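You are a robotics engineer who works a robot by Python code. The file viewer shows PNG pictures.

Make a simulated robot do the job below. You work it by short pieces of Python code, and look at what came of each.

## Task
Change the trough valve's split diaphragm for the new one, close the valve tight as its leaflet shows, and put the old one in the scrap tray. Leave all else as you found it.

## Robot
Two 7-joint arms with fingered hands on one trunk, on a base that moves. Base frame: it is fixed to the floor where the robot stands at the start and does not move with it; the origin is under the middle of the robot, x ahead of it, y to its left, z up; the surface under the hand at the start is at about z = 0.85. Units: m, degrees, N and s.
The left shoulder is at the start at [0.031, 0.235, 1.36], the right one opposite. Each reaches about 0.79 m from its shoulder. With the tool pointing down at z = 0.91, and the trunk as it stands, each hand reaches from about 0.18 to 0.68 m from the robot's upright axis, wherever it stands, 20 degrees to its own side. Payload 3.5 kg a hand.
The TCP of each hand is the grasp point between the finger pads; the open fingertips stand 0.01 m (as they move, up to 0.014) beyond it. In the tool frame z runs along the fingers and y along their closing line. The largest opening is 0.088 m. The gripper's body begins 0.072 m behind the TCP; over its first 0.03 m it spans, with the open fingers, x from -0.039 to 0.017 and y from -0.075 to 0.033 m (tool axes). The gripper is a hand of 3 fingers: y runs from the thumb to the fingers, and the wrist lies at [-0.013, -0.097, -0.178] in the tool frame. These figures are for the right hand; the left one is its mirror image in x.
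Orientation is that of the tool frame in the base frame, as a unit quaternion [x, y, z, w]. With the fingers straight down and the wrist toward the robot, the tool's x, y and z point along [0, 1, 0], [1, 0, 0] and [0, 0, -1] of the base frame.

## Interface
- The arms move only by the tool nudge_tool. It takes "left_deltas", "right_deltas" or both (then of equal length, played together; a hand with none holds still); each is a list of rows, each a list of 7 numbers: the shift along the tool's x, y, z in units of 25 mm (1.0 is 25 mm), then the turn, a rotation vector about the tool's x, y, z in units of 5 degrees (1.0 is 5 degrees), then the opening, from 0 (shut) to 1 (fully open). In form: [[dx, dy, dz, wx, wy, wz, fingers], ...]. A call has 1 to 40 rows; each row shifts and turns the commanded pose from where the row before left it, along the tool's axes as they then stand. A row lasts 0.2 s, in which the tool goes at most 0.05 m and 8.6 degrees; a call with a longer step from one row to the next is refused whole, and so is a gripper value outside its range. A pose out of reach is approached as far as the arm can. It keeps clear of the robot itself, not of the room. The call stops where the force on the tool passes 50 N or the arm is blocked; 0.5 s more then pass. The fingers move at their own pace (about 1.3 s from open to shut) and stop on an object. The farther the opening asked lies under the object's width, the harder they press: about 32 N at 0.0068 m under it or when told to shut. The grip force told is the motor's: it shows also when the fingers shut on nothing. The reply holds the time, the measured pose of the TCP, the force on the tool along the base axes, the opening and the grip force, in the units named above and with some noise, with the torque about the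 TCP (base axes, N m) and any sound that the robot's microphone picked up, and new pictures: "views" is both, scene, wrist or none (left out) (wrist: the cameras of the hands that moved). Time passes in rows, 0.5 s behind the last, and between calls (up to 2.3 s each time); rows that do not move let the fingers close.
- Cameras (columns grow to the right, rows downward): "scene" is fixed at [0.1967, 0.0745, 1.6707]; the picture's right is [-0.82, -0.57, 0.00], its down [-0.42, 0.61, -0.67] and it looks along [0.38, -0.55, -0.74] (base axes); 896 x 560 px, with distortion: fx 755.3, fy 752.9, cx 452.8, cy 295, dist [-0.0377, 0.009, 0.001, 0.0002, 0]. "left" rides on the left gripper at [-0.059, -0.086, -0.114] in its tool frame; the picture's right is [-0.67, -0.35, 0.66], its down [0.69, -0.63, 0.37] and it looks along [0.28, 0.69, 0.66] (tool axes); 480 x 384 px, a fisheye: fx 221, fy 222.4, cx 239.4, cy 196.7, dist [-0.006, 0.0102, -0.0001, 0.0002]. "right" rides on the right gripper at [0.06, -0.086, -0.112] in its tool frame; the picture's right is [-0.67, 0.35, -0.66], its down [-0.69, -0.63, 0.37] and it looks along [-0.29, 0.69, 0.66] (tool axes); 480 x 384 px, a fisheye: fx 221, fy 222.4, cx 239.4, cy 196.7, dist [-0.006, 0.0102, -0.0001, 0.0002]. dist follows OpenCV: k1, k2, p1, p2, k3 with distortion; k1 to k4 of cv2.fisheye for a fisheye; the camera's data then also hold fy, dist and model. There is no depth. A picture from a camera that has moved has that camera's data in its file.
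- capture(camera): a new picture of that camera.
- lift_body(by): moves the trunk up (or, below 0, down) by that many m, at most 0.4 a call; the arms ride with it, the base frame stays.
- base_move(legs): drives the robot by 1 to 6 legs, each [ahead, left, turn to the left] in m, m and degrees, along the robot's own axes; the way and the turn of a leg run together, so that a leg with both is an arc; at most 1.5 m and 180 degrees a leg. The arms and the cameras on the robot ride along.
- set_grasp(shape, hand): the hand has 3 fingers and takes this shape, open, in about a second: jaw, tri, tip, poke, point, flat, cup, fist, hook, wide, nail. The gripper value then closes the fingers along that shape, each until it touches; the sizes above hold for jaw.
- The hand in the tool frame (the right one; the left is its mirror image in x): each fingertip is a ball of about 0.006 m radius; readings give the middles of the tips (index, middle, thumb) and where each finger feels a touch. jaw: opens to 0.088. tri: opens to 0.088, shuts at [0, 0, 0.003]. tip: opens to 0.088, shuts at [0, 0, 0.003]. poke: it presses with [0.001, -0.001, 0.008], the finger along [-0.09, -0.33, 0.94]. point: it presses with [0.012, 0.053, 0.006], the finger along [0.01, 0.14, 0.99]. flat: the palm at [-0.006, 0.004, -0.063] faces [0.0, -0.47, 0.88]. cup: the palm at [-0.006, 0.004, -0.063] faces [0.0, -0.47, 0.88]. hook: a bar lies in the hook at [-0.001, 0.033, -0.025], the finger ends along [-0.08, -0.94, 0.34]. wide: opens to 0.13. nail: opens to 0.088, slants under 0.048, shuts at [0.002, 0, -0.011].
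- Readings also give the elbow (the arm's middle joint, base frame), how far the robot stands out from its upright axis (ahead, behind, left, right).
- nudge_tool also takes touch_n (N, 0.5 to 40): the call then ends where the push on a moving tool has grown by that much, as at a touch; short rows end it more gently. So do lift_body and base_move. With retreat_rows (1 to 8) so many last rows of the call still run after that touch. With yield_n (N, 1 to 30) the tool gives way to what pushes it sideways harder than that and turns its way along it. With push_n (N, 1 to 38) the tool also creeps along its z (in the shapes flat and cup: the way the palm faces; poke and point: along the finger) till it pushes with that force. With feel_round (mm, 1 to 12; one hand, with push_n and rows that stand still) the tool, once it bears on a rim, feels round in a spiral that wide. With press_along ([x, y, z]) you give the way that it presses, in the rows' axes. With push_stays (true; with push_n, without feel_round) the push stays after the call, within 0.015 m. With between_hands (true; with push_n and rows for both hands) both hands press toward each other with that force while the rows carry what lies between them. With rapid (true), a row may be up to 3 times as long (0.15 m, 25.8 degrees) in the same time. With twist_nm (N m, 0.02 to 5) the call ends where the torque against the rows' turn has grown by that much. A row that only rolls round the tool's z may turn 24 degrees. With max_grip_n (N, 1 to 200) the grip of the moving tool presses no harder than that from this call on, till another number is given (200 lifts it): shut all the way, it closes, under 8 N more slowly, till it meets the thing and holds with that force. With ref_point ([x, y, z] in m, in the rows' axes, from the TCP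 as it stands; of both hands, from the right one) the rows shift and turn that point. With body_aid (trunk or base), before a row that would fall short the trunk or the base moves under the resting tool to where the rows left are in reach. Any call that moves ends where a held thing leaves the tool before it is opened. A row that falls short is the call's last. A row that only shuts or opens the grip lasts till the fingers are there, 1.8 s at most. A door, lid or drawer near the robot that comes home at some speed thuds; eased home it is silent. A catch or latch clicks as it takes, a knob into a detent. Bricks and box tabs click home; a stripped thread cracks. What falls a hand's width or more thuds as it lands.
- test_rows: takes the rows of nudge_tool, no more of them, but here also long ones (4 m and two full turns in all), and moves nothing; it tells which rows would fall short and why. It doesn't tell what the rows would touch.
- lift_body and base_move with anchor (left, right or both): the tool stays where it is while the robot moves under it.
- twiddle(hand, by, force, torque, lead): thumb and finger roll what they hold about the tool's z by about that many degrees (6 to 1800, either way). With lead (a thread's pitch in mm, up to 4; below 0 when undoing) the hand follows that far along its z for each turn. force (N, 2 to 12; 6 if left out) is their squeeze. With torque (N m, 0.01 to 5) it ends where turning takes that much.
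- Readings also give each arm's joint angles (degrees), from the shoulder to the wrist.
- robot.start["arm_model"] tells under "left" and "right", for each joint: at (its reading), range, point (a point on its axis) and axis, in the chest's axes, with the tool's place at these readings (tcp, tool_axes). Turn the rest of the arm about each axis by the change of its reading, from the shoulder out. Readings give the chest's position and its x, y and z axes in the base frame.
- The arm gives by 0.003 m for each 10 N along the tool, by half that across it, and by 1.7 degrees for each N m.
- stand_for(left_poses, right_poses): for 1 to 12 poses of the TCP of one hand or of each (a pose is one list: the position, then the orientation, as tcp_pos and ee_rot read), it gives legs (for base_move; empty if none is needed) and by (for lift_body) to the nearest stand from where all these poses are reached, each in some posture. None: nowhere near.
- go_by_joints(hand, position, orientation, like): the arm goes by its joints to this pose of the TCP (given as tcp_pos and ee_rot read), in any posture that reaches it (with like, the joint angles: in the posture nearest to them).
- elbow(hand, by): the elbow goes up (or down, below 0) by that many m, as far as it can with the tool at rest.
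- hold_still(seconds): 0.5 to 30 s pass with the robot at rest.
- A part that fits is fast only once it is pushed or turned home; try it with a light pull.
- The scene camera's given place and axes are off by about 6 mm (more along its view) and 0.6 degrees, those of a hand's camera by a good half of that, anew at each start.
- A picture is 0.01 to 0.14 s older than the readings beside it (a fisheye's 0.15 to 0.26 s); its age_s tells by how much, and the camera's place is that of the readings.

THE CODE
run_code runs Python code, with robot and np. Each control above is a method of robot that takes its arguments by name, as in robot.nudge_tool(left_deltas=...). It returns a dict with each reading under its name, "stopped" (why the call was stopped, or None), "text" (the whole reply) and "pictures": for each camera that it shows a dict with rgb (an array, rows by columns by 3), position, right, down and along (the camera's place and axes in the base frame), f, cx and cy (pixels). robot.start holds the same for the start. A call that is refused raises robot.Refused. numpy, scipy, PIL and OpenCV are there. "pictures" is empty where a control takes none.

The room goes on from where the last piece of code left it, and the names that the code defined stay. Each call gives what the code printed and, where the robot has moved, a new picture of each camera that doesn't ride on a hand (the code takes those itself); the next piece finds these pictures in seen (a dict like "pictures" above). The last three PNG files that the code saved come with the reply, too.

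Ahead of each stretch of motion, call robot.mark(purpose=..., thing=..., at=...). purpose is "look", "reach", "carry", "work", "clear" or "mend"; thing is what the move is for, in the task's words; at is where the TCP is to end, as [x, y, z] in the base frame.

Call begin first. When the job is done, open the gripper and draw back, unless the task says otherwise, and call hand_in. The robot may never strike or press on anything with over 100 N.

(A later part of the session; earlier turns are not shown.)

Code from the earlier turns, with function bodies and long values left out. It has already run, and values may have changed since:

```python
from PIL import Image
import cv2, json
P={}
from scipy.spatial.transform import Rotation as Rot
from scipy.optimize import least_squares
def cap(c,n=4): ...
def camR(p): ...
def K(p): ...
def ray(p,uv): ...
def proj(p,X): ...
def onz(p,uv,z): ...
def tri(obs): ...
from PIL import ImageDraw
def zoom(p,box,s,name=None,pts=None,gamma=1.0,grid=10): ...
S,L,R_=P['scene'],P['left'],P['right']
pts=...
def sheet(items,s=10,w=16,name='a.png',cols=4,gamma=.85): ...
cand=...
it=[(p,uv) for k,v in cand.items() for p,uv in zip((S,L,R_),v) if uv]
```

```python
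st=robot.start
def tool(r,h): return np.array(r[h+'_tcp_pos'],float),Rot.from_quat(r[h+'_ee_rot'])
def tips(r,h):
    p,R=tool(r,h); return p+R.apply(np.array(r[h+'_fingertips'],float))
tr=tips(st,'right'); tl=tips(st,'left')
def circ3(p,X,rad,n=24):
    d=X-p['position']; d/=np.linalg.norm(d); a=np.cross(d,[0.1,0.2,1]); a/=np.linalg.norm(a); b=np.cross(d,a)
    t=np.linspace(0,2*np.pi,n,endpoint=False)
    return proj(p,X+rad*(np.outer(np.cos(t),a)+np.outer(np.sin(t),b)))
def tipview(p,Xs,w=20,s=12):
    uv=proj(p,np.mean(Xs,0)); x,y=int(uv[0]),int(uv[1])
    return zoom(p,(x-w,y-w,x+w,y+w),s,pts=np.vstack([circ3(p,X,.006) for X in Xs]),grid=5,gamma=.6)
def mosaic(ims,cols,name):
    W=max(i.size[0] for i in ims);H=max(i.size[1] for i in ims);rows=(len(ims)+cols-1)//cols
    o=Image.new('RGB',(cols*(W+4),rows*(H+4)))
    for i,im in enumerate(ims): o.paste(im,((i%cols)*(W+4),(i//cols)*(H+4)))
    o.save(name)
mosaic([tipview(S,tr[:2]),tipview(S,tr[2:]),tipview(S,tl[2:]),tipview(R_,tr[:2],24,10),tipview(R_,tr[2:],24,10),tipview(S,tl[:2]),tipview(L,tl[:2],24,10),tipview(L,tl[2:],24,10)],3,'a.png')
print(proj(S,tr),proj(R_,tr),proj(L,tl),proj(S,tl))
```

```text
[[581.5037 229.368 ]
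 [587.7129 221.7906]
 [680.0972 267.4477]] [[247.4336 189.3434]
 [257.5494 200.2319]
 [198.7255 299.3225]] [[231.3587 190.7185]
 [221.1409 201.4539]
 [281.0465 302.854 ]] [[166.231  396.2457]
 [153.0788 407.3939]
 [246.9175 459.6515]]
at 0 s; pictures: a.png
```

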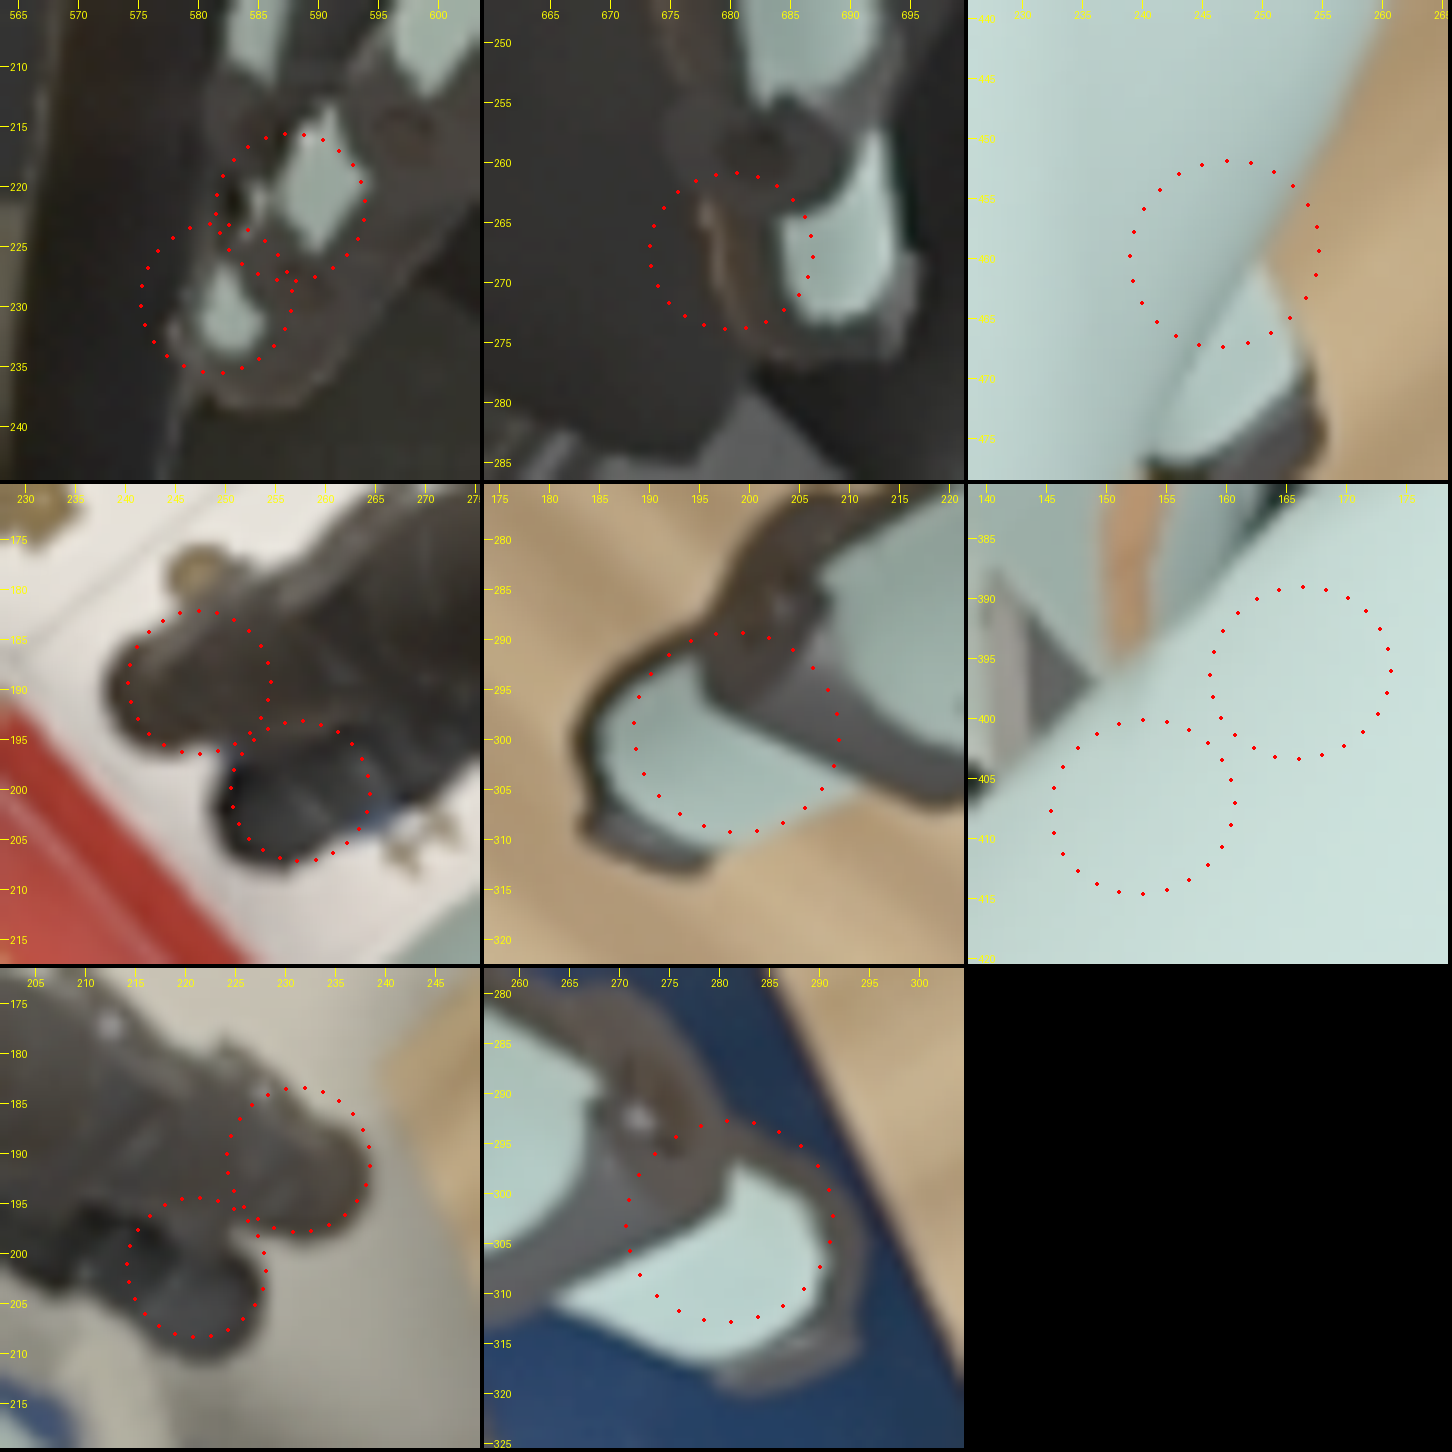

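```python
COR={'scene':np.zeros(6),'left':np.zeros(6),'right':np.zeros(6)}
def corr(p,c):
    q=dict(p); M=camR(p); q['position']=p['position']+M@c[:3]
    M2=M@Rot.from_rotvec(c[3:]).as_matrix(); q['right'],q['down'],q['along']=M2.T
    return q
VIEWS={'S':('scene',S),'L':('left',L),'R':('right',R_)}
OBS=[]
def add(name,**kw):
    for v,uv in kw.items(): OBS.append((name,v,np.array(uv,float)))
add('white',S=(375.2,409.2),L=(438.5,179.3),R=(134.5,116.3))
add('A',S=(378.5,513.6),L=(423.5,245.3),R=(94.5,144)); add('B',S=(430.5,454.9),L=(461.1,206.5),R=(120.6,175.3))
add('C',S=(336.1,482.2),L=(400.4,216.6)); add('disc',S=(385.1,368.9),L=(431.8,137.4),R=(175.4,168.1))
add('leafTL',S=(128,202),L=(258.3,42.3),R=(245.5,44.3)); add('leafBL',L=(360,155.3),R=(162.8,116))
add('leafTR',S=(377.6,48),R=(337.3,162.5)); add('tabNR',S=(702.3,317.5),R=(213,353)); add('tabFL',L=(238.5,181.5),R=(155.3,48.3))
add('ball',S=(507.3,310.7),R=(205.5,227.3)); add('trayFL',S=(416.8,273),L=(442.5,76),R=(228.5,191))
KNOWN=[('S',tr[0],(584.5,232.5),3),('S',tr[2],(686,271),3),('R',tr[0],(245.5,189.3),1.2),('R',tr[1],(255.5,200.9),1.2),('L',tl[0],(231.4,191.7),1.2),('L',tl[1],(221,203.5),1.2)]
def BA(extra=None,show=True):
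    names=sorted({o[0] for o in OBS}); cams=['scene','left','right']
    X0=[tri([(corr(VIEWS[v][1],COR[VIEWS[v][0]]),uv) for n,v,uv in OBS if n==k])[0] for k in names]
    def un(x): return {c:x[6*i:6*i+6] for i,c in enumerate(cams)},{k:x[18+3*i:21+3*i] for i,k in enumerate(names)}
    def f(x):
        C,X=un(x); V={v:corr(p,C[c]) for v,(c,p) in VIEWS.items()}; r=[]
        for n,v,uv in OBS: r+=list((proj(V[v],X[n])-uv)/(.5 if n in('A','B','C','white','disc','ball') else .9))
        for v,Xk,uv,s in KNOWN: r+=list((proj(V[v],Xk)-uv)/s)
        for c in cams:
            k=1 if c=='scene' else .55
            r+=list(C[c][:3]/(k*np.array([.004,.004,.007])))+list(C[c][3:]/(k*np.radians(.45)))
        r+=[(X['A'][2]-X['B'][2])/.0003,(X['A'][2]-X['C'][2])/.0003,(X['tabNR'][2]-X['tabFL'][2])/.002,(X['disc'][2]-.002-X['tabNR'][2])/.002]
        if extra: r+=list(extra(X))
        return np.array(r)
    x0=np.r_[np.concatenate([COR[c] for c in cams]),np.ravel(X0)]
    s=least_squares(f,x0,x_scale=1e-3); C,X=un(s.x)
    sd=np.sqrt(np.diag(np.linalg.inv(s.jac.T@s.jac))); _,SD=un(sd)
    if show:
        print('cost',2*s.cost,len(s.fun))
        for c in cams: print(c,C[c][:3]*1000,np.degrees(C[c][3:]))
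        for k in names: print(k,X[k],SD[k]*1000)
    return C,X
C,X=BA(); COR.update(C)
```

```text
cost 15.43194347170281 94
scene [-0.8265 -1.4045 13.6717] [ 0.3953 -0.0081  0.6542]
left [-0.0116 -0.8342  1.7669] [ 0.1033 -0.118  -0.0333]
right [ 1.792  -0.3538 -0.0335] [-0.129  -0.1172 -0.3019]
A [ 0.4987 -0.2082  0.8623] [2.3681 1.2014 4.267 ]
B [ 0.4933 -0.3032  0.8624] [2.3743 1.2448 4.2665]
C [ 0.5642 -0.2118  0.8623] [2.8176 1.2282 4.2772]
ball [ 0.5138 -0.5094  0.9173] [2.9424 2.6492 4.6795]
disc [ 0.6205 -0.3788  0.8566] [3.514  1.8243 4.9306]
leafBL [ 0.7142 -0.2479  0.8617] [5.6845 2.0088 6.9304]
leafTL [ 0.8637 -0.2577  1.1189] [6.0681 1.7481 3.2915]
leafTR [ 0.8376 -0.6749  1.1173] [6.884  5.6605 4.3784]
tabFL [0.943  0.0148 0.8544] [8.1193 4.1086 5.7257]
tabNR [ 0.3047 -0.6994  0.8545] [2.2622 4.9409 5.36  ]
trayFL [ 0.6718 -0.5228  0.8852] [4.7867 3.9476 6.0275]
white [ 0.5282 -0.2573  0.9882] [2.3741 1.0832 3.2062]
at 0 s; pictures: none, as the robot has not moved
```

```python
def cv(c,p): return corr(p,COR[c])
Sc,Lc,Rc=cv('scene',S),cv('left',L),cv('right',R_)
def ring(c,z,r,n=40):
    t=np.linspace(0,2*np.pi,n,endpoint=False); return np.c_[c[0]+r*np.cos(t),c[1]+r*np.sin(t),np.full(n,z)]
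V=X['white'][:2].copy(); zw=X['white'][2]
def model(V,zw): return np.vstack([ring(V,zw-.002,.013),ring(V,zw-.026,.013),ring(V,zw-.027,.028),ring(V,zw-.050,.028),ring(V,X['A'][2]-.003+.02,.023)])
M=np.vstack([model(V,zw),ring(X['disc'],X['disc'][2],.016),ring(X['disc'],X['disc'][2]+.011,.005,16)])
zoom(Sc,(330,350,440,500),8,'a.png',pts=proj(Sc,M),gamma=.75)
zoom(Lc,(400,120,470,235),10,'b.png',pts=proj(Lc,M),gamma=.75)
zoom(Rc,(95,100,195,180),11,'c.png',pts=proj(Rc,M),gamma=.75)
print('ball r',39.5/755*np.linalg.norm(X['ball']-Sc['position']))
for uv in [(417,273),(468,226.5),(520,252.5),(466,300)]: print(onz(Sc,uv,.885))
```

```text
ball r 0.05184881023389083
[ 0.6722 -0.5243  0.885 ]
[ 0.6656 -0.6471  0.885 ]
[ 0.571  -0.6421  0.885 ]
[ 0.5851 -0.5196  0.885 ]
at 0 s; pictures: a.png, b.png, c.png
```

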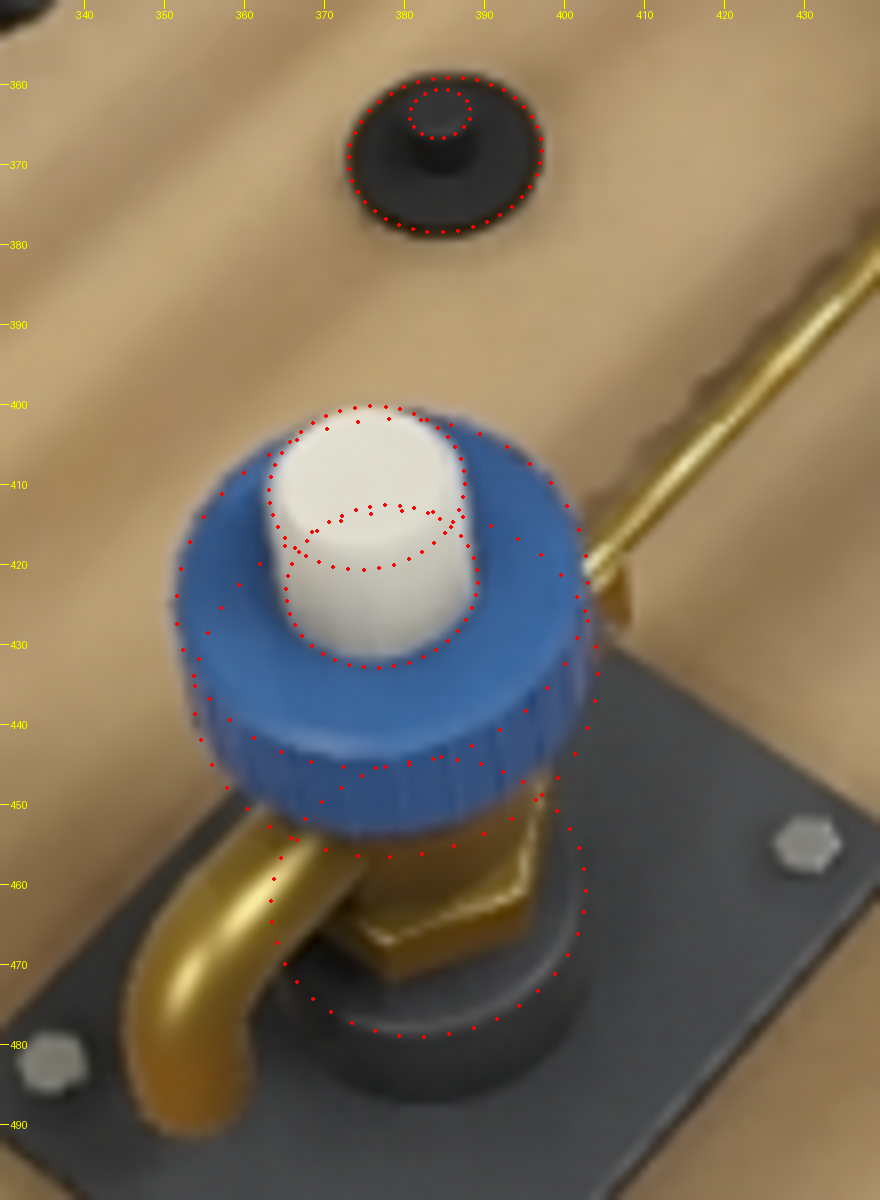

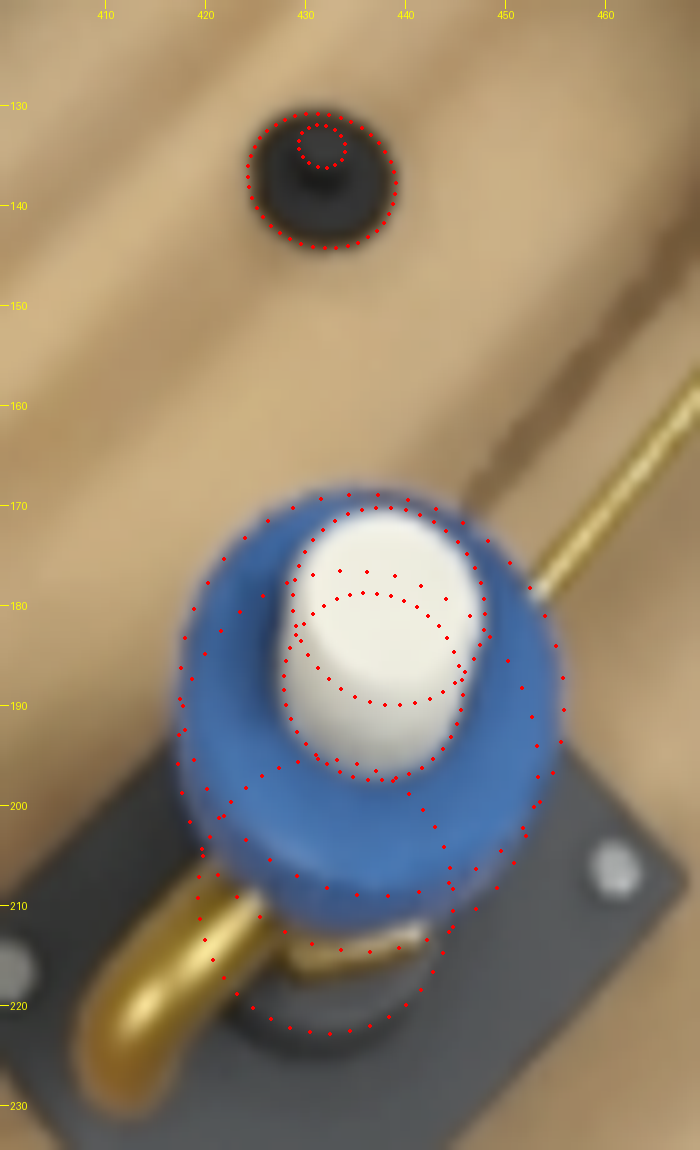

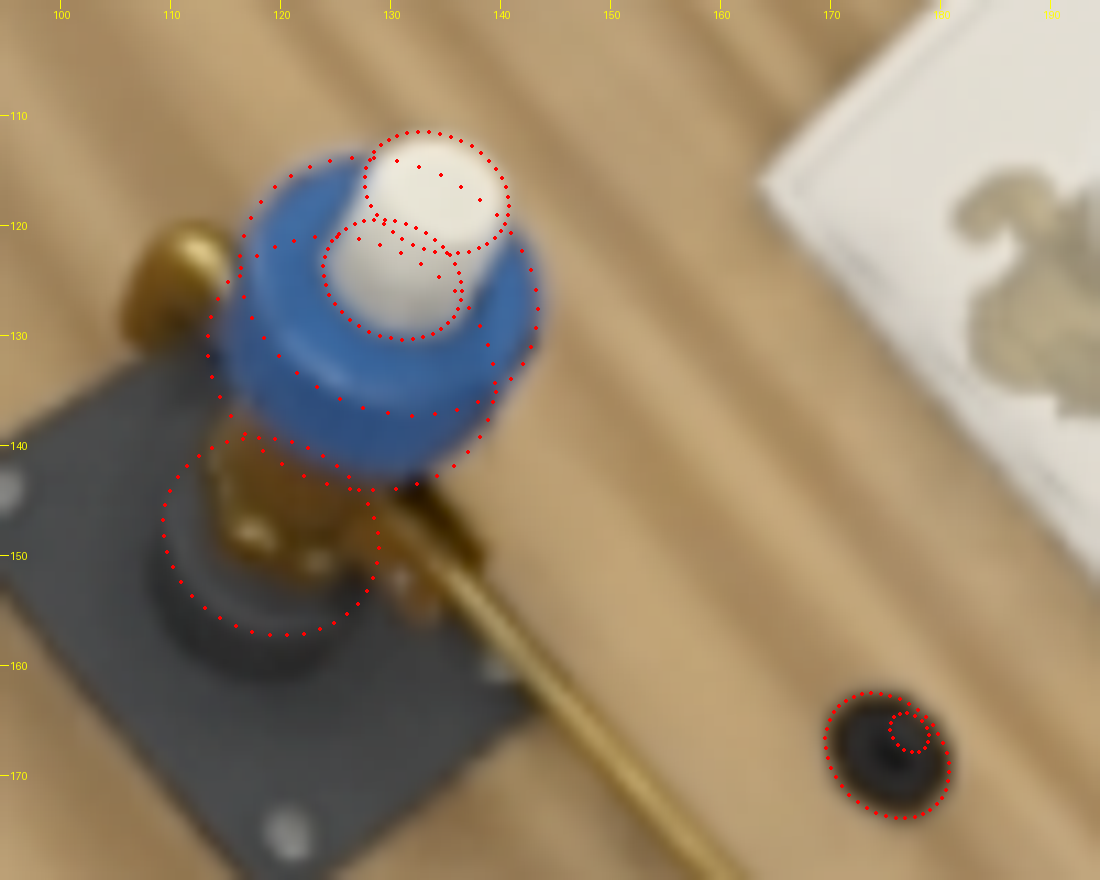

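```python
R0=Rot.from_matrix(np.array([[0,1,0],[1,0,0],[0,0,-1.]]).T)
def RY(psi): return Rot.from_euler('z',psi,degrees=True)*R0
def yaw_of(R):
    y=R.apply([0,1,0]); return np.degrees(np.arctan2(y[1],y[0]))
CMD={'right':[np.array([0.348,-0.44,1.176]),RY(0),1.0],'left':[np.array([0.55,-0.08,1.146]),RY(0),1.0]}
def mkrows(poses,start):
    p,R=start[0],start[1]; rows=[]
    for q,Q,g in poses:
        d=R.inv().apply(q-p)/.025; w=np.degrees((R.inv()*Q).as_rotvec())/5
        rows.append([*map(float,d),*map(float,w),float(g)]); p,R=q,Q
    return rows
def line(start,p,R,g,n):
    p0,Ra,g0=start; w=(R*Ra.inv()).as_rotvec()
    return [(p0+(np.array(p)-p0)*t,Rot.from_rotvec(w*t)*Ra,g0+(g-g0)*t) for t in np.arange(1,n+1)/n]
G=np.array([V[0],V[1],0.956])
for a in [-30,-60,-90]:
    ps=line(CMD['right'],G+[0,0,.08],RY(a),1,8); ps+=line(ps[-1],G,RY(a),1,2)
    ps+=[(G,RY(b),1) for b in np.arange(a+10,181,10)]
    r=robot.test_rows(right_deltas=mkrows(ps,CMD['right']))
    print(a,r['text'])
```

```text
-30 right hand would fall short: row 5, 6, 7, 8, 9, 10, 11, 12, 13, 14, 15, 16, 17, 18, 19, 20, 21, 22, 23, 24, 25, 26, 27, 28, 29, 30, 31 (row 5: joint 1, 2 at its end (1 is at the shoulder); short by 0.01 m and 1.0 degrees; the last pose is in reach with the trunk moved by -0.2 m; with body_aid the robot looks for a place from which the rows are in reach)
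right fingertips at the last pose, as now bent (base frame): [[0.477, -0.262, 0.956], [0.476, -0.248, 0.955], [0.576, -0.257, 0.957]]
-60 right hand would fall short: row 5, 6, 7, 8, 9, 10, 11, 12, 13, 14, 15, 16, 17, 18, 19, 20, 21, 22, 23, 24, 25, 26, 27, 28, 29, 30, 31, 32, 33, 34 (row 5: joint 1, 2 at its end (1 is at the shoulder); short by 0.025 m and 5.0 degrees; the last pose is in reach with the trunk moved by -0.2 m; with body_aid the robot looks for a place from which the rows are in reach)
right fingertips at the last pose, as now bent (base frame): [[0.477, -0.262, 0.956], [0.476, -0.248, 0.955], [0.576, -0.257, 0.957]]
-90 right hand would fall short: row 7, 31, 32, 33, 34, 35, 36, 37 (row 7: the arm would meet the other arm; short by 0.004 m and 1.0 degrees; the last pose is in reach with the trunk moved by -0.2 m; with body_aid the robot looks for a place from which the rows are in reach)
right fingertips at the last pose, as now bent (base frame): [[0.477, -0.262, 0.956], [0.476, -0.248, 0.955], [0.576, -0.257, 0.957]]
at 0 s; pictures: scene
```

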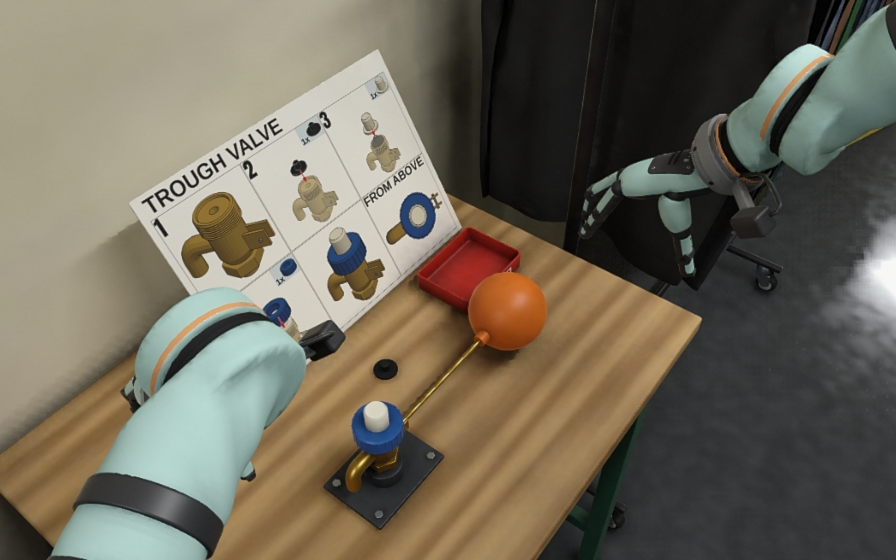

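```python
AM=st['arm_model']
def chest(r): return np.array(r['chest position'],float),np.array(r['chest axes'],float).T
CH=chest(st)
def rod(a,t):
    Kx=np.array([[0,-a[2],a[1]],[a[2],0,-a[0]],[-a[1],a[0],0]]); return np.eye(3)+np.sin(t)*Kx+(1-np.cos(t))*Kx@Kx
MOD={}
for h in AM:
    m=AM[h]; ax=np.array(m['axis']); ax/=np.linalg.norm(ax,axis=1)[:,None]
    MOD[h]=(np.array(m['at']),ax,np.array(m['point']),np.array(m['tcp']),Rot.from_matrix(np.array(m['tool_axes']).T).as_matrix(),np.array(m['range']))
def fk(h,q,ch=None,jac=False):
    at,ax,pt,tcp,TR,rg=MOD[h]; c,Cm=ch or CH
    R=Cm.copy();t=c.copy(); A=[];Pp=[]
    for i in range(7):
        A.append(R@ax[i]);Pp.append(R@pt[i]+t)
        Ri=rod(ax[i],np.radians(q[i]-at[i])); t=t+R@(pt[i]-Ri@pt[i]); R=R@Ri
    p=R@tcp+t; A=np.array(A);Pp=np.array(Pp)
    if jac: return p,R@TR,np.vstack([np.cross(A,p-Pp).T,A.T]),Pp
    return p,R@TR,Pp
def ik(h,p,R,q0,ch=None,it=60,center=0.):
    rg=MOD[h][5]; q=np.array(q0,float); Rm=R.as_matrix(); mid=rg.mean(1); half=(rg[:,1]-rg[:,0])/2
    for k in range(it):
        a,B,J,_=fk(h,q,ch,True); e=np.r_[p-a,.3*Rot.from_matrix(Rm@B.T).as_rotvec()]; J=J.copy(); J[3:]*=.3
        if np.linalg.norm(e)<1e-4 and not center: break
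        Ji=J.T@np.linalg.inv(J@J.T+1e-4*np.eye(6)); d=Ji@e
        if center and k<it-8: d+=(np.eye(7)-Ji@J)@(-center*((q-mid)/half)**5)
        d*=min(1,.3/max(1e-9,np.abs(d).max())); q=np.clip(q+np.degrees(d),rg[:,0]+2,rg[:,1]-2)
    return q,np.linalg.norm(e)
print(fk('right',st['right_joint angles'])[0],fk('left',st['left_joint angles'])[0],fk('right',st['right_joint angles'])[2])
rng=np.random.default_rng(0)
def sols(h,p,R,ch=None,n=25):
    rg=MOD[h][5]; out=[]
    for i in range(n):
        q,e=ik(h,p,R,rng.uniform(rg[:,0],rg[:,1]),ch,it=70,center=.3)
        if e<1e-3 and all(np.abs(q-o).max()>25 for o in out): out.append(q)
    return out
for psi in [-60,0,60,120]:
    print(psi)
    for q in sols('right',G,RY(psi)): print('  ',q.round(0),fk('right',q)[2][3])
```

```text
[ 0.3453 -0.4392  1.1801] [ 0.5494 -0.0783  1.1505] [[ 0.0111 -0.1736  1.345 ]
 [ 0.008  -0.241   1.3452]
 [ 0.0166 -0.2947  1.4173]
 [ 0.06   -0.432   1.5739]
 [ 0.131  -0.4527  1.5128]
 [ 0.2483 -0.4519  1.3579]
 [ 0.2814 -0.4519  1.314 ]]
-60
   [  84.   35. -121.   77. -135.   75.  -66.] [ 0.3217 -0.3166  1.3391]
   [  30.   -1.    0.   75.    2. -107.   99.] [ 0.1873 -0.2222  1.0953]
   [  31.   11.  -15.   76.  125.  115. -142.] [ 0.1984 -0.2723  1.1044]
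   [  41.   30.  -45.   76.   52. -116.  138.] [ 0.2362 -0.3461  1.1618]
0
   [ 35.  46. -47.  88.  48. -65.  66.] [ 0.1948 -0.4256  1.1828]
   [ 21.  12.  -1.  87.  33. -83.  31.] [ 0.1504 -0.2962  1.0798]
   [ 52.  55. -76.  89.  49. -53.  82.] [ 0.2332 -0.4382  1.2563]
   [  66.   56.  -97.   89. -156.   45. -109.] [ 0.2595 -0.4265  1.3027]
   [ 30. -16.  37.  88. 145.  82. 129.] [ 0.1694 -0.1578  1.097 ]
60
   [ 32.  26.  -6.  65.  86. -89. -33.] [ 0.2035 -0.3516  1.1332]
   [ 66.  53. -98.  66. -47.  35. 101.] [ 0.2656 -0.4174  1.298 ]
   [ 45.  48. -53.  66. -97.  57. 111.] [ 0.2264 -0.4223  1.2179]
   [ 67. -10.  99.  66. 116. 108.  33.] [ 0.285  -0.1632  1.2125]
   [  85.   44. -139.   65. -141.  -33. -104.] [ 0.3057 -0.3621  1.3531]
   [ 50.  51. -66.  66. 122. -49. -43.] [ 0.2369 -0.4268  1.2424]
120
at 0 s; pictures: none, as the robot has not moved
```

```python
def pose(p,psi): return [*map(float,p),*map(float,RY(psi).as_quat())]
D=X['disc'].copy(); T=np.array([.622,-.583,.875])
def sf(**k):
    r=robot.stand_for(**k); print(r['text'])
valve=[pose(G,a) for a in (-50,0,50,100)]
rest=[pose([D[0],D[1],.862],0),pose(T,-20),pose([.43,-.36,.87],0)]
sf(right_poses=valve)
sf(right_poses=rest[:1]); sf(right_poses=rest[1:2])
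sf(right_poses=valve+rest)
sf(right_poses=[pose(G,0)]+rest,left_poses=[pose(G,a) for a in (-100,-50,0,40)])
sf(right_poses=[pose(G,0)]+rest,left_poses=[pose(G,a) for a in (-90,-50,0,30)])
p=cap('right',1)
zoom(R_,(0,150,230,384),5,'a.png',gamma=.7,grid=20)
```

```text
legs: [[0.075, -0.075, 0.0]]
by: -0.1
legs: []
by: -0.3
legs: [[0.075, -0.075, 0.0]]
by: -0.3
legs: [[0.075, -0.075, 0.0]]
by: -0.2
legs: [[0.075, -0.225, 0.0]]
by: -0.1
legs: [[0.075, -0.225, 0.0]]
by: -0.1
at 0 s; pictures: scene, a.png
```

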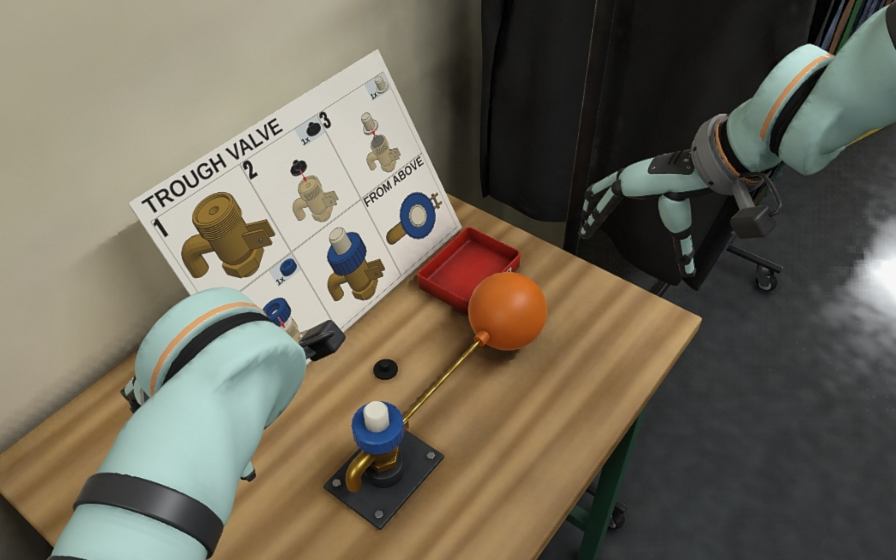

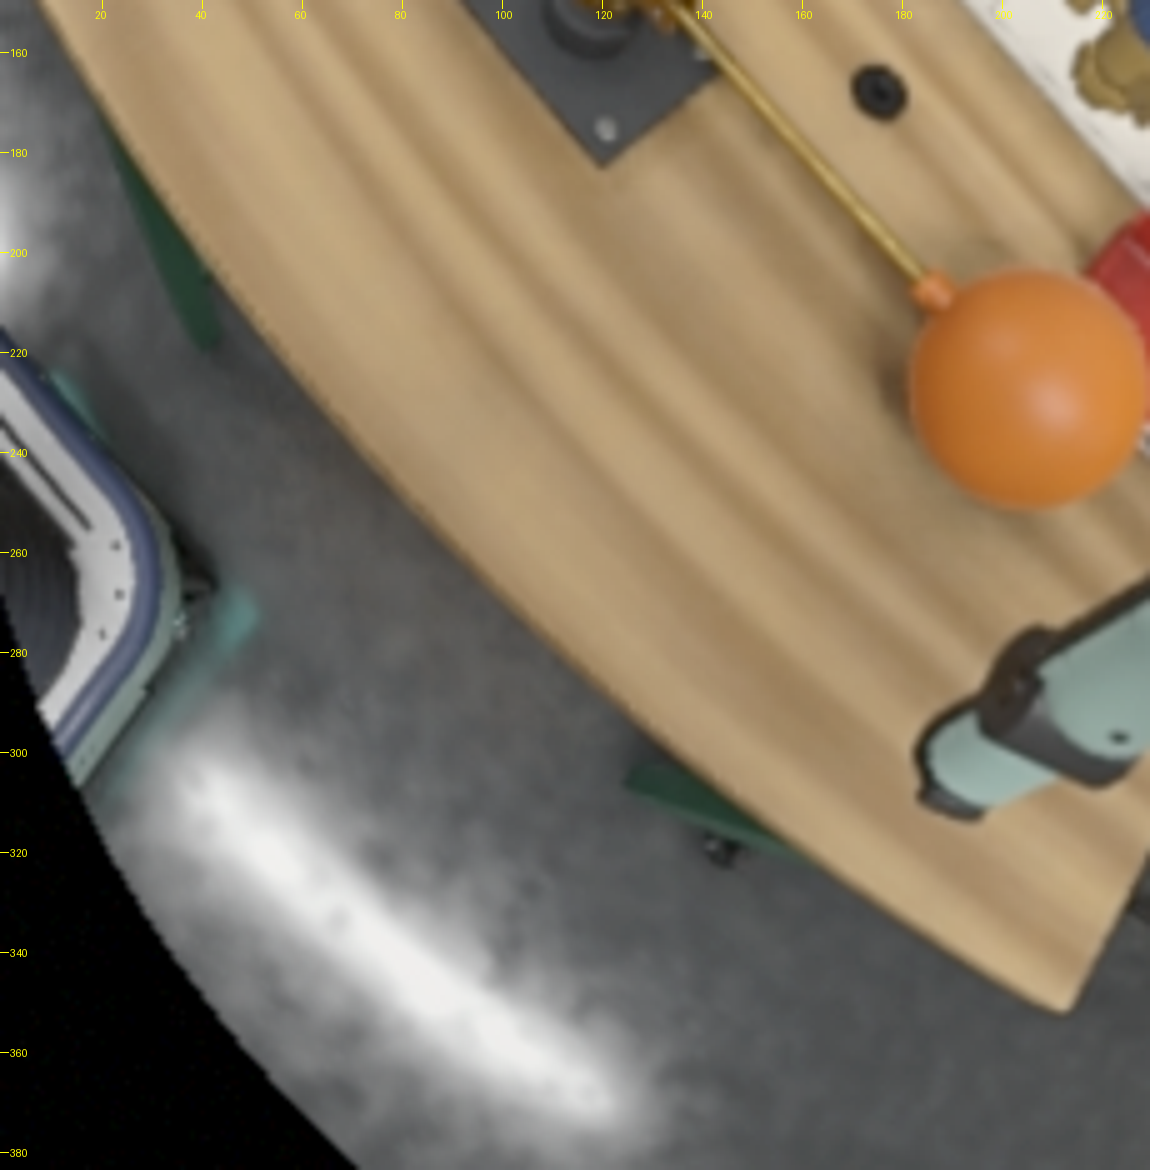

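```python
for n,uv,z in [('legL',(41,219),0),('legR',(126,305),0),('base corner',(35,268),.1),('base corner',(35,268),.2),('wheel',(42,267),.05),('base front',(0,215),.2),('base side',(12,305),.15),('caster',(144,320),0.03)]:
    print(n,onz(Rc,uv,z))
for n,uv,z in [('caster',(767,280),.03),('caster2',(615,518),.03),('tabedge',(545,555),.855),('cloth',(530,218),.6),('cloth',(530,218),.85),('cloth2',(720,290),.5)]: print(n,onz(Sc,uv,z))
for bx,by,dz in [(.075,-.225,-.1),(.075,-.225,-.15),(.09,-.25,-.15),(.075,-.25,-.12)]:
    ch=(CH[0]+[bx,by,dz],CH[1]); print(bx,by,dz)
    q=np.array(st['left_joint angles'],float); q0,e=ik('left',G,RY(-20),q,ch,center=.2)
    for rngs in (np.arange(-20,-160,-20),np.arange(0,120,20)):
        q=q0
        for a in rngs:
            q,e=ik('left',G,RY(a),q,ch,center=.1,it=30)
            print('  ',a,q.round(0),round(e,4),fk('left',q,ch)[2][3])
            if e>.003: break
```

```text
legL [0.3969 0.0031 0.    ]
legR [ 0.3641 -0.6585  0.    ]
base corner [ 0.191  -0.1676  0.1   ]
base corner [ 0.197  -0.1857  0.2   ]
wheel [ 0.2188 -0.1833  0.05  ]
base front [0.2324 0.1044 0.2   ]
base side [-0.0177 -0.1934  0.15  ]
caster [ 0.3494 -0.783   0.03  ]
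caster [ 0.3025 -1.7311  0.03  ]
caster2 [ 0.346  -0.7892  0.03  ]
tabedge [ 0.3185 -0.2739  0.855 ]
cloth [ 0.7415 -1.0033  0.6   ]
cloth [ 0.6147 -0.7513  0.85  ]
cloth2 [ 0.3469 -1.1295  0.5   ]
0.075 -0.225 -0.1
   -20 [ 61.  25. -68. 100.  60. -91.  92.] 0.0 [0.3734 0.0668 1.1296]
   -40 [ 62.  30. -68.  99.  64. -73.  64.] 0.0 [0.3732 0.0877 1.1404]
   -60 [ 64.  32. -68.  94.  78. -61.  31.] 0.0 [0.3755 0.0954 1.1517]
   -80 [ 64.  30. -66.  86.  98. -62.  -2.] 0.0 [0.378  0.0871 1.1521]
   -100 [ 63.  25. -60.  75. 114. -77. -27.] 0.0 [0.3792 0.0611 1.1401]
   -120 [ 64.  17. -53.  62. 124. -97. -44.] 0.0 [0.3819 0.0207 1.1362]
   -140 [  68.    8.  -49.   46.  131. -117.  -57.] 0.0 [ 0.3839 -0.0287  1.1476]
   0 [  61.   19.  -67.   97.   62. -110.  117.] 0.0 [0.373  0.0363 1.1193]
   20 [  61.   12.  -64.   90.   70. -130.  142.] 0.0 [0.3689 0.0006 1.1099]
   40 [  72.    9.  -74.   81.   90. -137.  170.] 0.0058 [ 0.3867 -0.0295  1.1551]
0.075 -0.225 -0.15
   -20 [ 70.  29. -69. 103.  69. -93.  96.] 0.0 [0.3902 0.0703 1.1262]
   -40 [ 68.  32. -67. 102.  71. -77.  67.] 0.0 [0.3851 0.0913 1.1266]
   -60 [ 68.  34. -66.  97.  83. -66.  34.] 0.0 [0.3833 0.0993 1.1288]
   -80 [ 67.  32. -63.  89. 102. -68.   3.] 0.0 [0.3842 0.0911 1.1236]
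   -100 [ 67.  26. -57.  79. 117. -82. -21.] 0.0 [0.3865 0.0657 1.1116]
   -120 [  68.   19.  -51.   66.  128. -101.  -37.] 0.0 [0.3901 0.0273 1.1081]
   -140 [  72.   11.  -49.   51.  137. -120.  -49.] 0.0 [ 0.3929 -0.0177  1.1194]
   0 [  73.   24.  -72.  100.   74. -110.  124.] 0.0 [0.397  0.0406 1.1342]
   20 [  83.   20.  -80.   94.   88. -119.  151.] 0.0 [0.406  0.0048 1.1732]
   40 [ 100.   14.  -99.   85.  108. -108.  168.] 0.0 [ 0.4007 -0.051   1.25  ]
   60 [ 116.    3. -119.   73.  134.  -93.  170.] 0.0004 [ 0.3667 -0.1229  1.2988]
   80 [ 121.   -8. -135.   59.  162.  -95.  170.] 0.0109 [ 0.3407 -0.1692  1.2908]
0.09 -0.25 -0.15
   -20 [ 68.  33. -69. 110.  69. -94.  98.] 0.0 [0.3983 0.0716 1.1258]
   -40 [ 66.  37. -67. 109.  71. -78.  68.] 0.0 [0.3911 0.0929 1.1269]
   -60 [ 66.  39. -66. 104.  83. -66.  36.] 0.0 [0.3888 0.1015 1.1309]
   -80 [ 66.  38. -63.  96. 102. -66.   4.] 0.0 [0.3907 0.0948 1.1279]
   -100 [ 65.  32. -58.  86. 118. -80. -20.] 0.0 [0.3948 0.0719 1.115 ]
   -120 [ 66.  25. -54.  75. 130. -98. -36.] 0.0 [0.401  0.0372 1.1082]
   -140 [  69.   19.  -53.   63.  140. -116.  -47.] 0.0 [ 0.4078 -0.002   1.1154]
   0 [  72.   29.  -72.  107.   75. -112.  127.] 0.0 [0.4084 0.0417 1.1355]
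   20 [  83.   25.  -83.  102.   90. -118.  155.] 0.0 [0.4216 0.0041 1.1843]
   40 [ 105.   18. -104.   93.  108. -102.  170.] 0.0 [ 0.4137 -0.0631  1.2774]
   60 [ 121.    5. -124.   82.  134.  -85.  170.] 0.0005 [ 0.3744 -0.1434  1.3261]
   80 [ 125.   -5. -137.   70.  161.  -86.  170.] 0.0044 [ 0.351  -0.1875  1.3185]
0.075 -0.25 -0.12
   -20 [ 63.  31. -67. 105.  63. -91.  92.] 0.0 [0.3745 0.067  1.1267]
   -40 [ 63.  35. -67. 103.  67. -74.  63.] 0.0 [0.3708 0.0871 1.1345]
   -60 [ 64.  37. -66.  98.  81. -63.  31.] 0.0 [0.3713 0.094  1.1432]
   -80 [ 64.  35. -64.  90. 101. -64.  -2.] 0.0 [0.3741 0.0853 1.1416]
   -100 [ 63.  29. -58.  79. 117. -79. -26.] 0.0 [0.3776 0.0598 1.1292]
   -120 [ 64.  22. -53.  67. 127. -99. -41.] 0.0 [0.3831 0.0218 1.1241]
   -140 [  68.   14.  -51.   53.  136. -118.  -53.] 0.0 [ 0.3887 -0.0222  1.1331]
   0 [  64.   25.  -68.  102.   67. -110.  119.] 0.0 [0.3799 0.0378 1.1226]
   20 [  69.   20.  -72.   97.   79. -126.  147.] 0.0 [0.3896 0.0055 1.1371]
   40 [  89.   17.  -92.   88.  100. -116.  170.] 0.0031 [ 0.4072 -0.0417  1.2295]
at 0 s; pictures: none, as the robot has not moved
```

```python
for bx,by,dz in [(.075,-.24,0),(.075,-.24,-.06)]:
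    ch=(CH[0]+[bx,by,dz],CH[1]); print(bx,by,dz)
    q=np.array(st['left_joint angles'],float); q0,e=ik('left',G,RY(-20),q,ch,center=.2)
    for rngs in (np.arange(-20,-160,-20),np.arange(0,120,20)):
        q=q0
        for a in rngs:
            q,e=ik('left',G,RY(a),q,ch,center=.1,it=30)
            print('  ',a,q.round(0),round(e,4),fk('left',q,ch)[2][3])
            if e>.003: break
    for nm,p,a in [('wait',[.47,-.45,1.05],45),('valve',G,40),('valve',G,20),('disc',[D[0],D[1],.865],30),('disc',[D[0],D[1],.865],10),('tray',[.625,-.58,.875],0),('tray',[.625,-.58,.875],30),('park',[.44,-.36,.88],30)]:
        q,e=ik('right',np.array(p),RY(a),[52,55,-70,89,55,-60,70],ch,center=.2); print(nm,a,q.round(0),round(e,4),fk('right',q,ch)[2][3])
```

```text
0.075 -0.24 0
   -20 [ 48.  22. -67.  90.  43. -78.  82.] 0.0 [0.3323 0.0518 1.164 ]
   -40 [ 52.  27. -71.  89.  51. -60.  56.] 0.0 [0.3446 0.0713 1.1875]
   -60 [ 57.  29. -76.  84.  70. -46.  23.] 0.0 [0.3593 0.0756 1.2136]
   -80 [ 59.  27. -74.  75.  97. -48. -17.] 0.0 [0.3643 0.0643 1.217 ]
   -100 [ 57.  20. -64.  63. 112. -68. -43.] 0.0 [0.361  0.0346 1.2005]
   -120 [ 58.  11. -55.  47. 118. -90. -60.] 0.0 [ 0.3626 -0.0133  1.1988]
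   -140 [  66.   -2.  -45.   20.  117. -108.  -81.] 0.0 [ 0.3654 -0.0896  1.2297]
   0 [ 44.  14. -62.  87.  39. -97. 102.] 0.0 [0.3172 0.0189 1.1407]
   20 [  39.    4.  -54.   81.   34. -113.  118.] 0.0 [ 0.2929 -0.0281  1.1187]
   40 [  36.   -9.  -42.   71.   25. -124.  130.] 0.0 [ 0.2686 -0.0847  1.1132]
   60 [  38.  -20.  -27.   57.   13. -130.  144.] 0.0 [ 0.2605 -0.137   1.1324]
   80 [  48.  -21.  -14.   41.   17. -136.  167.] 0.0502 [ 0.2923 -0.1461  1.1663]
wait 45 [ 48.  76. -67. 122.  73. -45.  32.] 0.0 [ 0.2426 -0.7439  1.3146]
valve 40 [ 50.  32. -70.  93.  52. -59.  53.] 0.0 [ 0.3359 -0.5812  1.1901]
valve 20 [ 46.  27. -67.  94.  43. -77.  80.] 0.0 [ 0.3253 -0.5631  1.1665]
disc 30 [ 48.  30. -71.  58.  62. -32.  25.] 0.0 [ 0.3305 -0.5753  1.1793]
disc 10 [ 45.  28. -65.  63.  39. -47.  63.] 0.0 [ 0.3198 -0.5672  1.1618]
tray 0 [ 41.  47. -65.  62.  52. -34.  51.] 0.0 [ 0.2894 -0.6595  1.1979]
tray 30 [ 38.  41. -44.  47.  98. -42. -30.] 0.0 [ 0.2872 -0.6393  1.1744]
park 30 [ 28.  45. -69. 106.  29. -56.  66.] 0.0 [ 0.2374 -0.661   1.1503]
0.075 -0.24 -0.06
   -20 [ 55.  25. -67.  98.  52. -86.  87.] 0.0 [0.3545 0.0615 1.1385]
   -40 [ 57.  30. -69.  97.  58. -69.  60.] 0.0 [0.3588 0.0818 1.1564]
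   -60 [ 60.  32. -71.  92.  74. -56.  27.] 0.0 [0.3657 0.0883 1.1747]
   -80 [ 61.  31. -69.  84.  97. -57.  -8.] 0.0 [0.3701 0.079  1.1777]
   -100 [ 60.  25. -62.  72. 113. -73. -34.] 0.0 [0.3708 0.0521 1.1643]
   -120 [ 61.  17. -55.  59. 122. -94. -50.] 0.0 [0.3738 0.0104 1.1594]
   -140 [  65.    7.  -49.   42.  127. -114.  -63.] 0.0 [ 0.377  -0.0415  1.1708]
   0 [  52.   18.  -64.   95.   52. -106.  110.] 0.0 [0.3475 0.0297 1.1186]
   20 [  47.    8.  -55.   89.   51. -127.  128.] 0.0 [ 0.3252 -0.016   1.0887]
   40 [  39.   -9.  -39.   79.   35. -140.  136.] 0.0 [ 0.2796 -0.0867  1.0622]
   60 [  39.  -21.  -22.   67.   17. -143.  145.] 0.0196 [ 0.2621 -0.1396  1.0752]
wait 45 [ 54.  81. -65. 126.  84. -50.  32.] 0.0 [ 0.2382 -0.7489  1.2899]
valve 40 [ 56.  36. -69. 100.  59. -66.  58.] 0.0 [ 0.351  -0.5926  1.1635]
valve 20 [ 53.  31. -66. 102.  53. -84.  85.] 0.0 [ 0.3471 -0.5736  1.1426]
disc 30 [ 51.  37. -68.  72.  62. -42.  34.] 0.0 [ 0.3334 -0.6061  1.145 ]
disc 10 [ 47.  34. -64.  76.  46. -58.  68.] 0.0 [ 0.3264 -0.5956  1.1265]
tray 0 [ 43.  55. -63.  74.  56. -43.  56.] 0.0 [ 0.2835 -0.6876  1.1698]
tray 30 [ 41.  52. -54.  63.  98. -41. -15.] 0.0 [ 0.2832 -0.6804  1.1578]
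park 30 [ 33.  50. -67. 117.  37. -65.  70.] 0.0 [ 0.2514 -0.6774  1.1184]
at 0 s; pictures: none, as the robot has not moved
```

```python
SH=np.array([.075,-.24,0]); W=np.array([.48,-.45,1.075])
for a in (30,45):
  for seed in ([52,55,-70,89,55,-60,70],[30,50,-40,115,70,-70,20]):
    q1,e=ik('right',W-SH,RY(a),seed,CH,center=0); print(a,q1.round(0),e,fk('right',q1)[2][3])
q1,e=ik('right',W-SH,RY(40),[40,60,-55,118,70,-55,25],CH)
print(q1.round(0))
qs=np.array(st['right_joint angles'])
for t in np.linspace(0,1,9):
    p,R,Pp=fk('right',qs+(q1-qs)*t); print(p,R[:,2],Pp[3])
```

```text
30 [ 52.  76. -68. 126.  64. -55.  60.] 7.5325590232392426e-06 [ 0.1748 -0.5014  1.3264]
30 [ 25.  60. -32. 125.  72. -79.  48.] 2.4000851271852902e-05 [ 0.1402 -0.4837  1.2132]
45 [ 56.  78. -73. 122.  77. -43.  31.] 3.7479133532053096e-05 [ 0.1762 -0.5018  1.342 ]
45 [ 27.  62. -33. 120.  84. -71.  26.] 1.3694529811383016e-06 [ 0.1428 -0.4894  1.2267]
[ 39.  72. -50. 123.  76. -58.  37.]
[ 0.3453 -0.4392  1.1801] [ 0.0004  0.0006 -1.    ] [ 0.06   -0.432   1.5739]
[ 0.3485 -0.4459  1.168 ] [ 0.0308  0.0056 -0.9995] [ 0.0421 -0.4659  1.5448]
[ 0.3537 -0.4419  1.1505] [ 0.0427  0.0177 -0.999 ] [ 0.0326 -0.4945  1.5088]
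[ 0.3614 -0.4265  1.1303] [ 0.0401  0.0334 -0.9987] [ 0.0326 -0.5167  1.4683]
[ 0.3714 -0.3999  1.1103] [ 0.0276  0.0481 -0.9985] [ 0.0422 -0.5314  1.4258]
[ 0.3825 -0.363   1.0933] [ 0.0104  0.0561 -0.9984] [ 0.0611 -0.5377  1.384 ]
[ 0.393  -0.3175  1.0811] [-0.0052  0.0523 -0.9986] [ 0.0879 -0.5352  1.3452]
[ 0.401  -0.2657  1.0749] [-0.0114  0.0337 -0.9994] [ 0.121  -0.5236  1.3116]
[ 0.405 -0.21   1.075] [ 0.  0. -1.] [ 0.1582 -0.503   1.2848]
at 0 s; pictures: none, as the robot has not moved
```

```python
def show(r,h=None):
    for l in r['text'].split('\n'):
        o={'left':'right_','right':'left_'}.get(h)
        if o and l.startswith(o): continue
        if l.startswith(('chest axes','stands out','trunk travel')): continue
        print(l)
robot.mark(purpose='reach',thing='valve cover (right hand ready beside the valve)',at=list(map(float,W-SH)))
r=robot.go_by_joints(hand='right',position=list(map(float,W-SH)),orientation=list(map(float,RY(40).as_quat())),like=list(map(float,q1)))
show(r,'right')
R1=cap('right',4); r1=r
Image.fromarray(R1['rgb']).resize((1200,960),Image.LANCZOS).save('a.png')
```

```text
time_s: 2.9
right_tcp_pos: [0.405, -0.2088, 1.0743]
right_ee_rot: [0.423, 0.906, 0.0, -0.001]
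right_contact_force: [-0.6, 0.2, 0.1]
right_moment: [0.02, 0.0, -0.01]
right_finger_gap: 0.0877
right_gripper_force: 0.2
right_shape: jaw
right_fingertips: [[0.005, 0.0492, 0.0025], [-0.0085, 0.0495, 0.0029], [0.0002, -0.0501, 0.0013]]
right_joint angles: [39.1, 72.1, -50.9, 123.3, 76.1, -58.4, 37.8]
right_elbow: [0.1566, -0.5018, 1.2857]
robot x, y, heading: [0.0016, -0.001, -0.1]
chest position: [-0.0253, -0.0018, 1.3459]
at 3 s; pictures: scene, a.png
```

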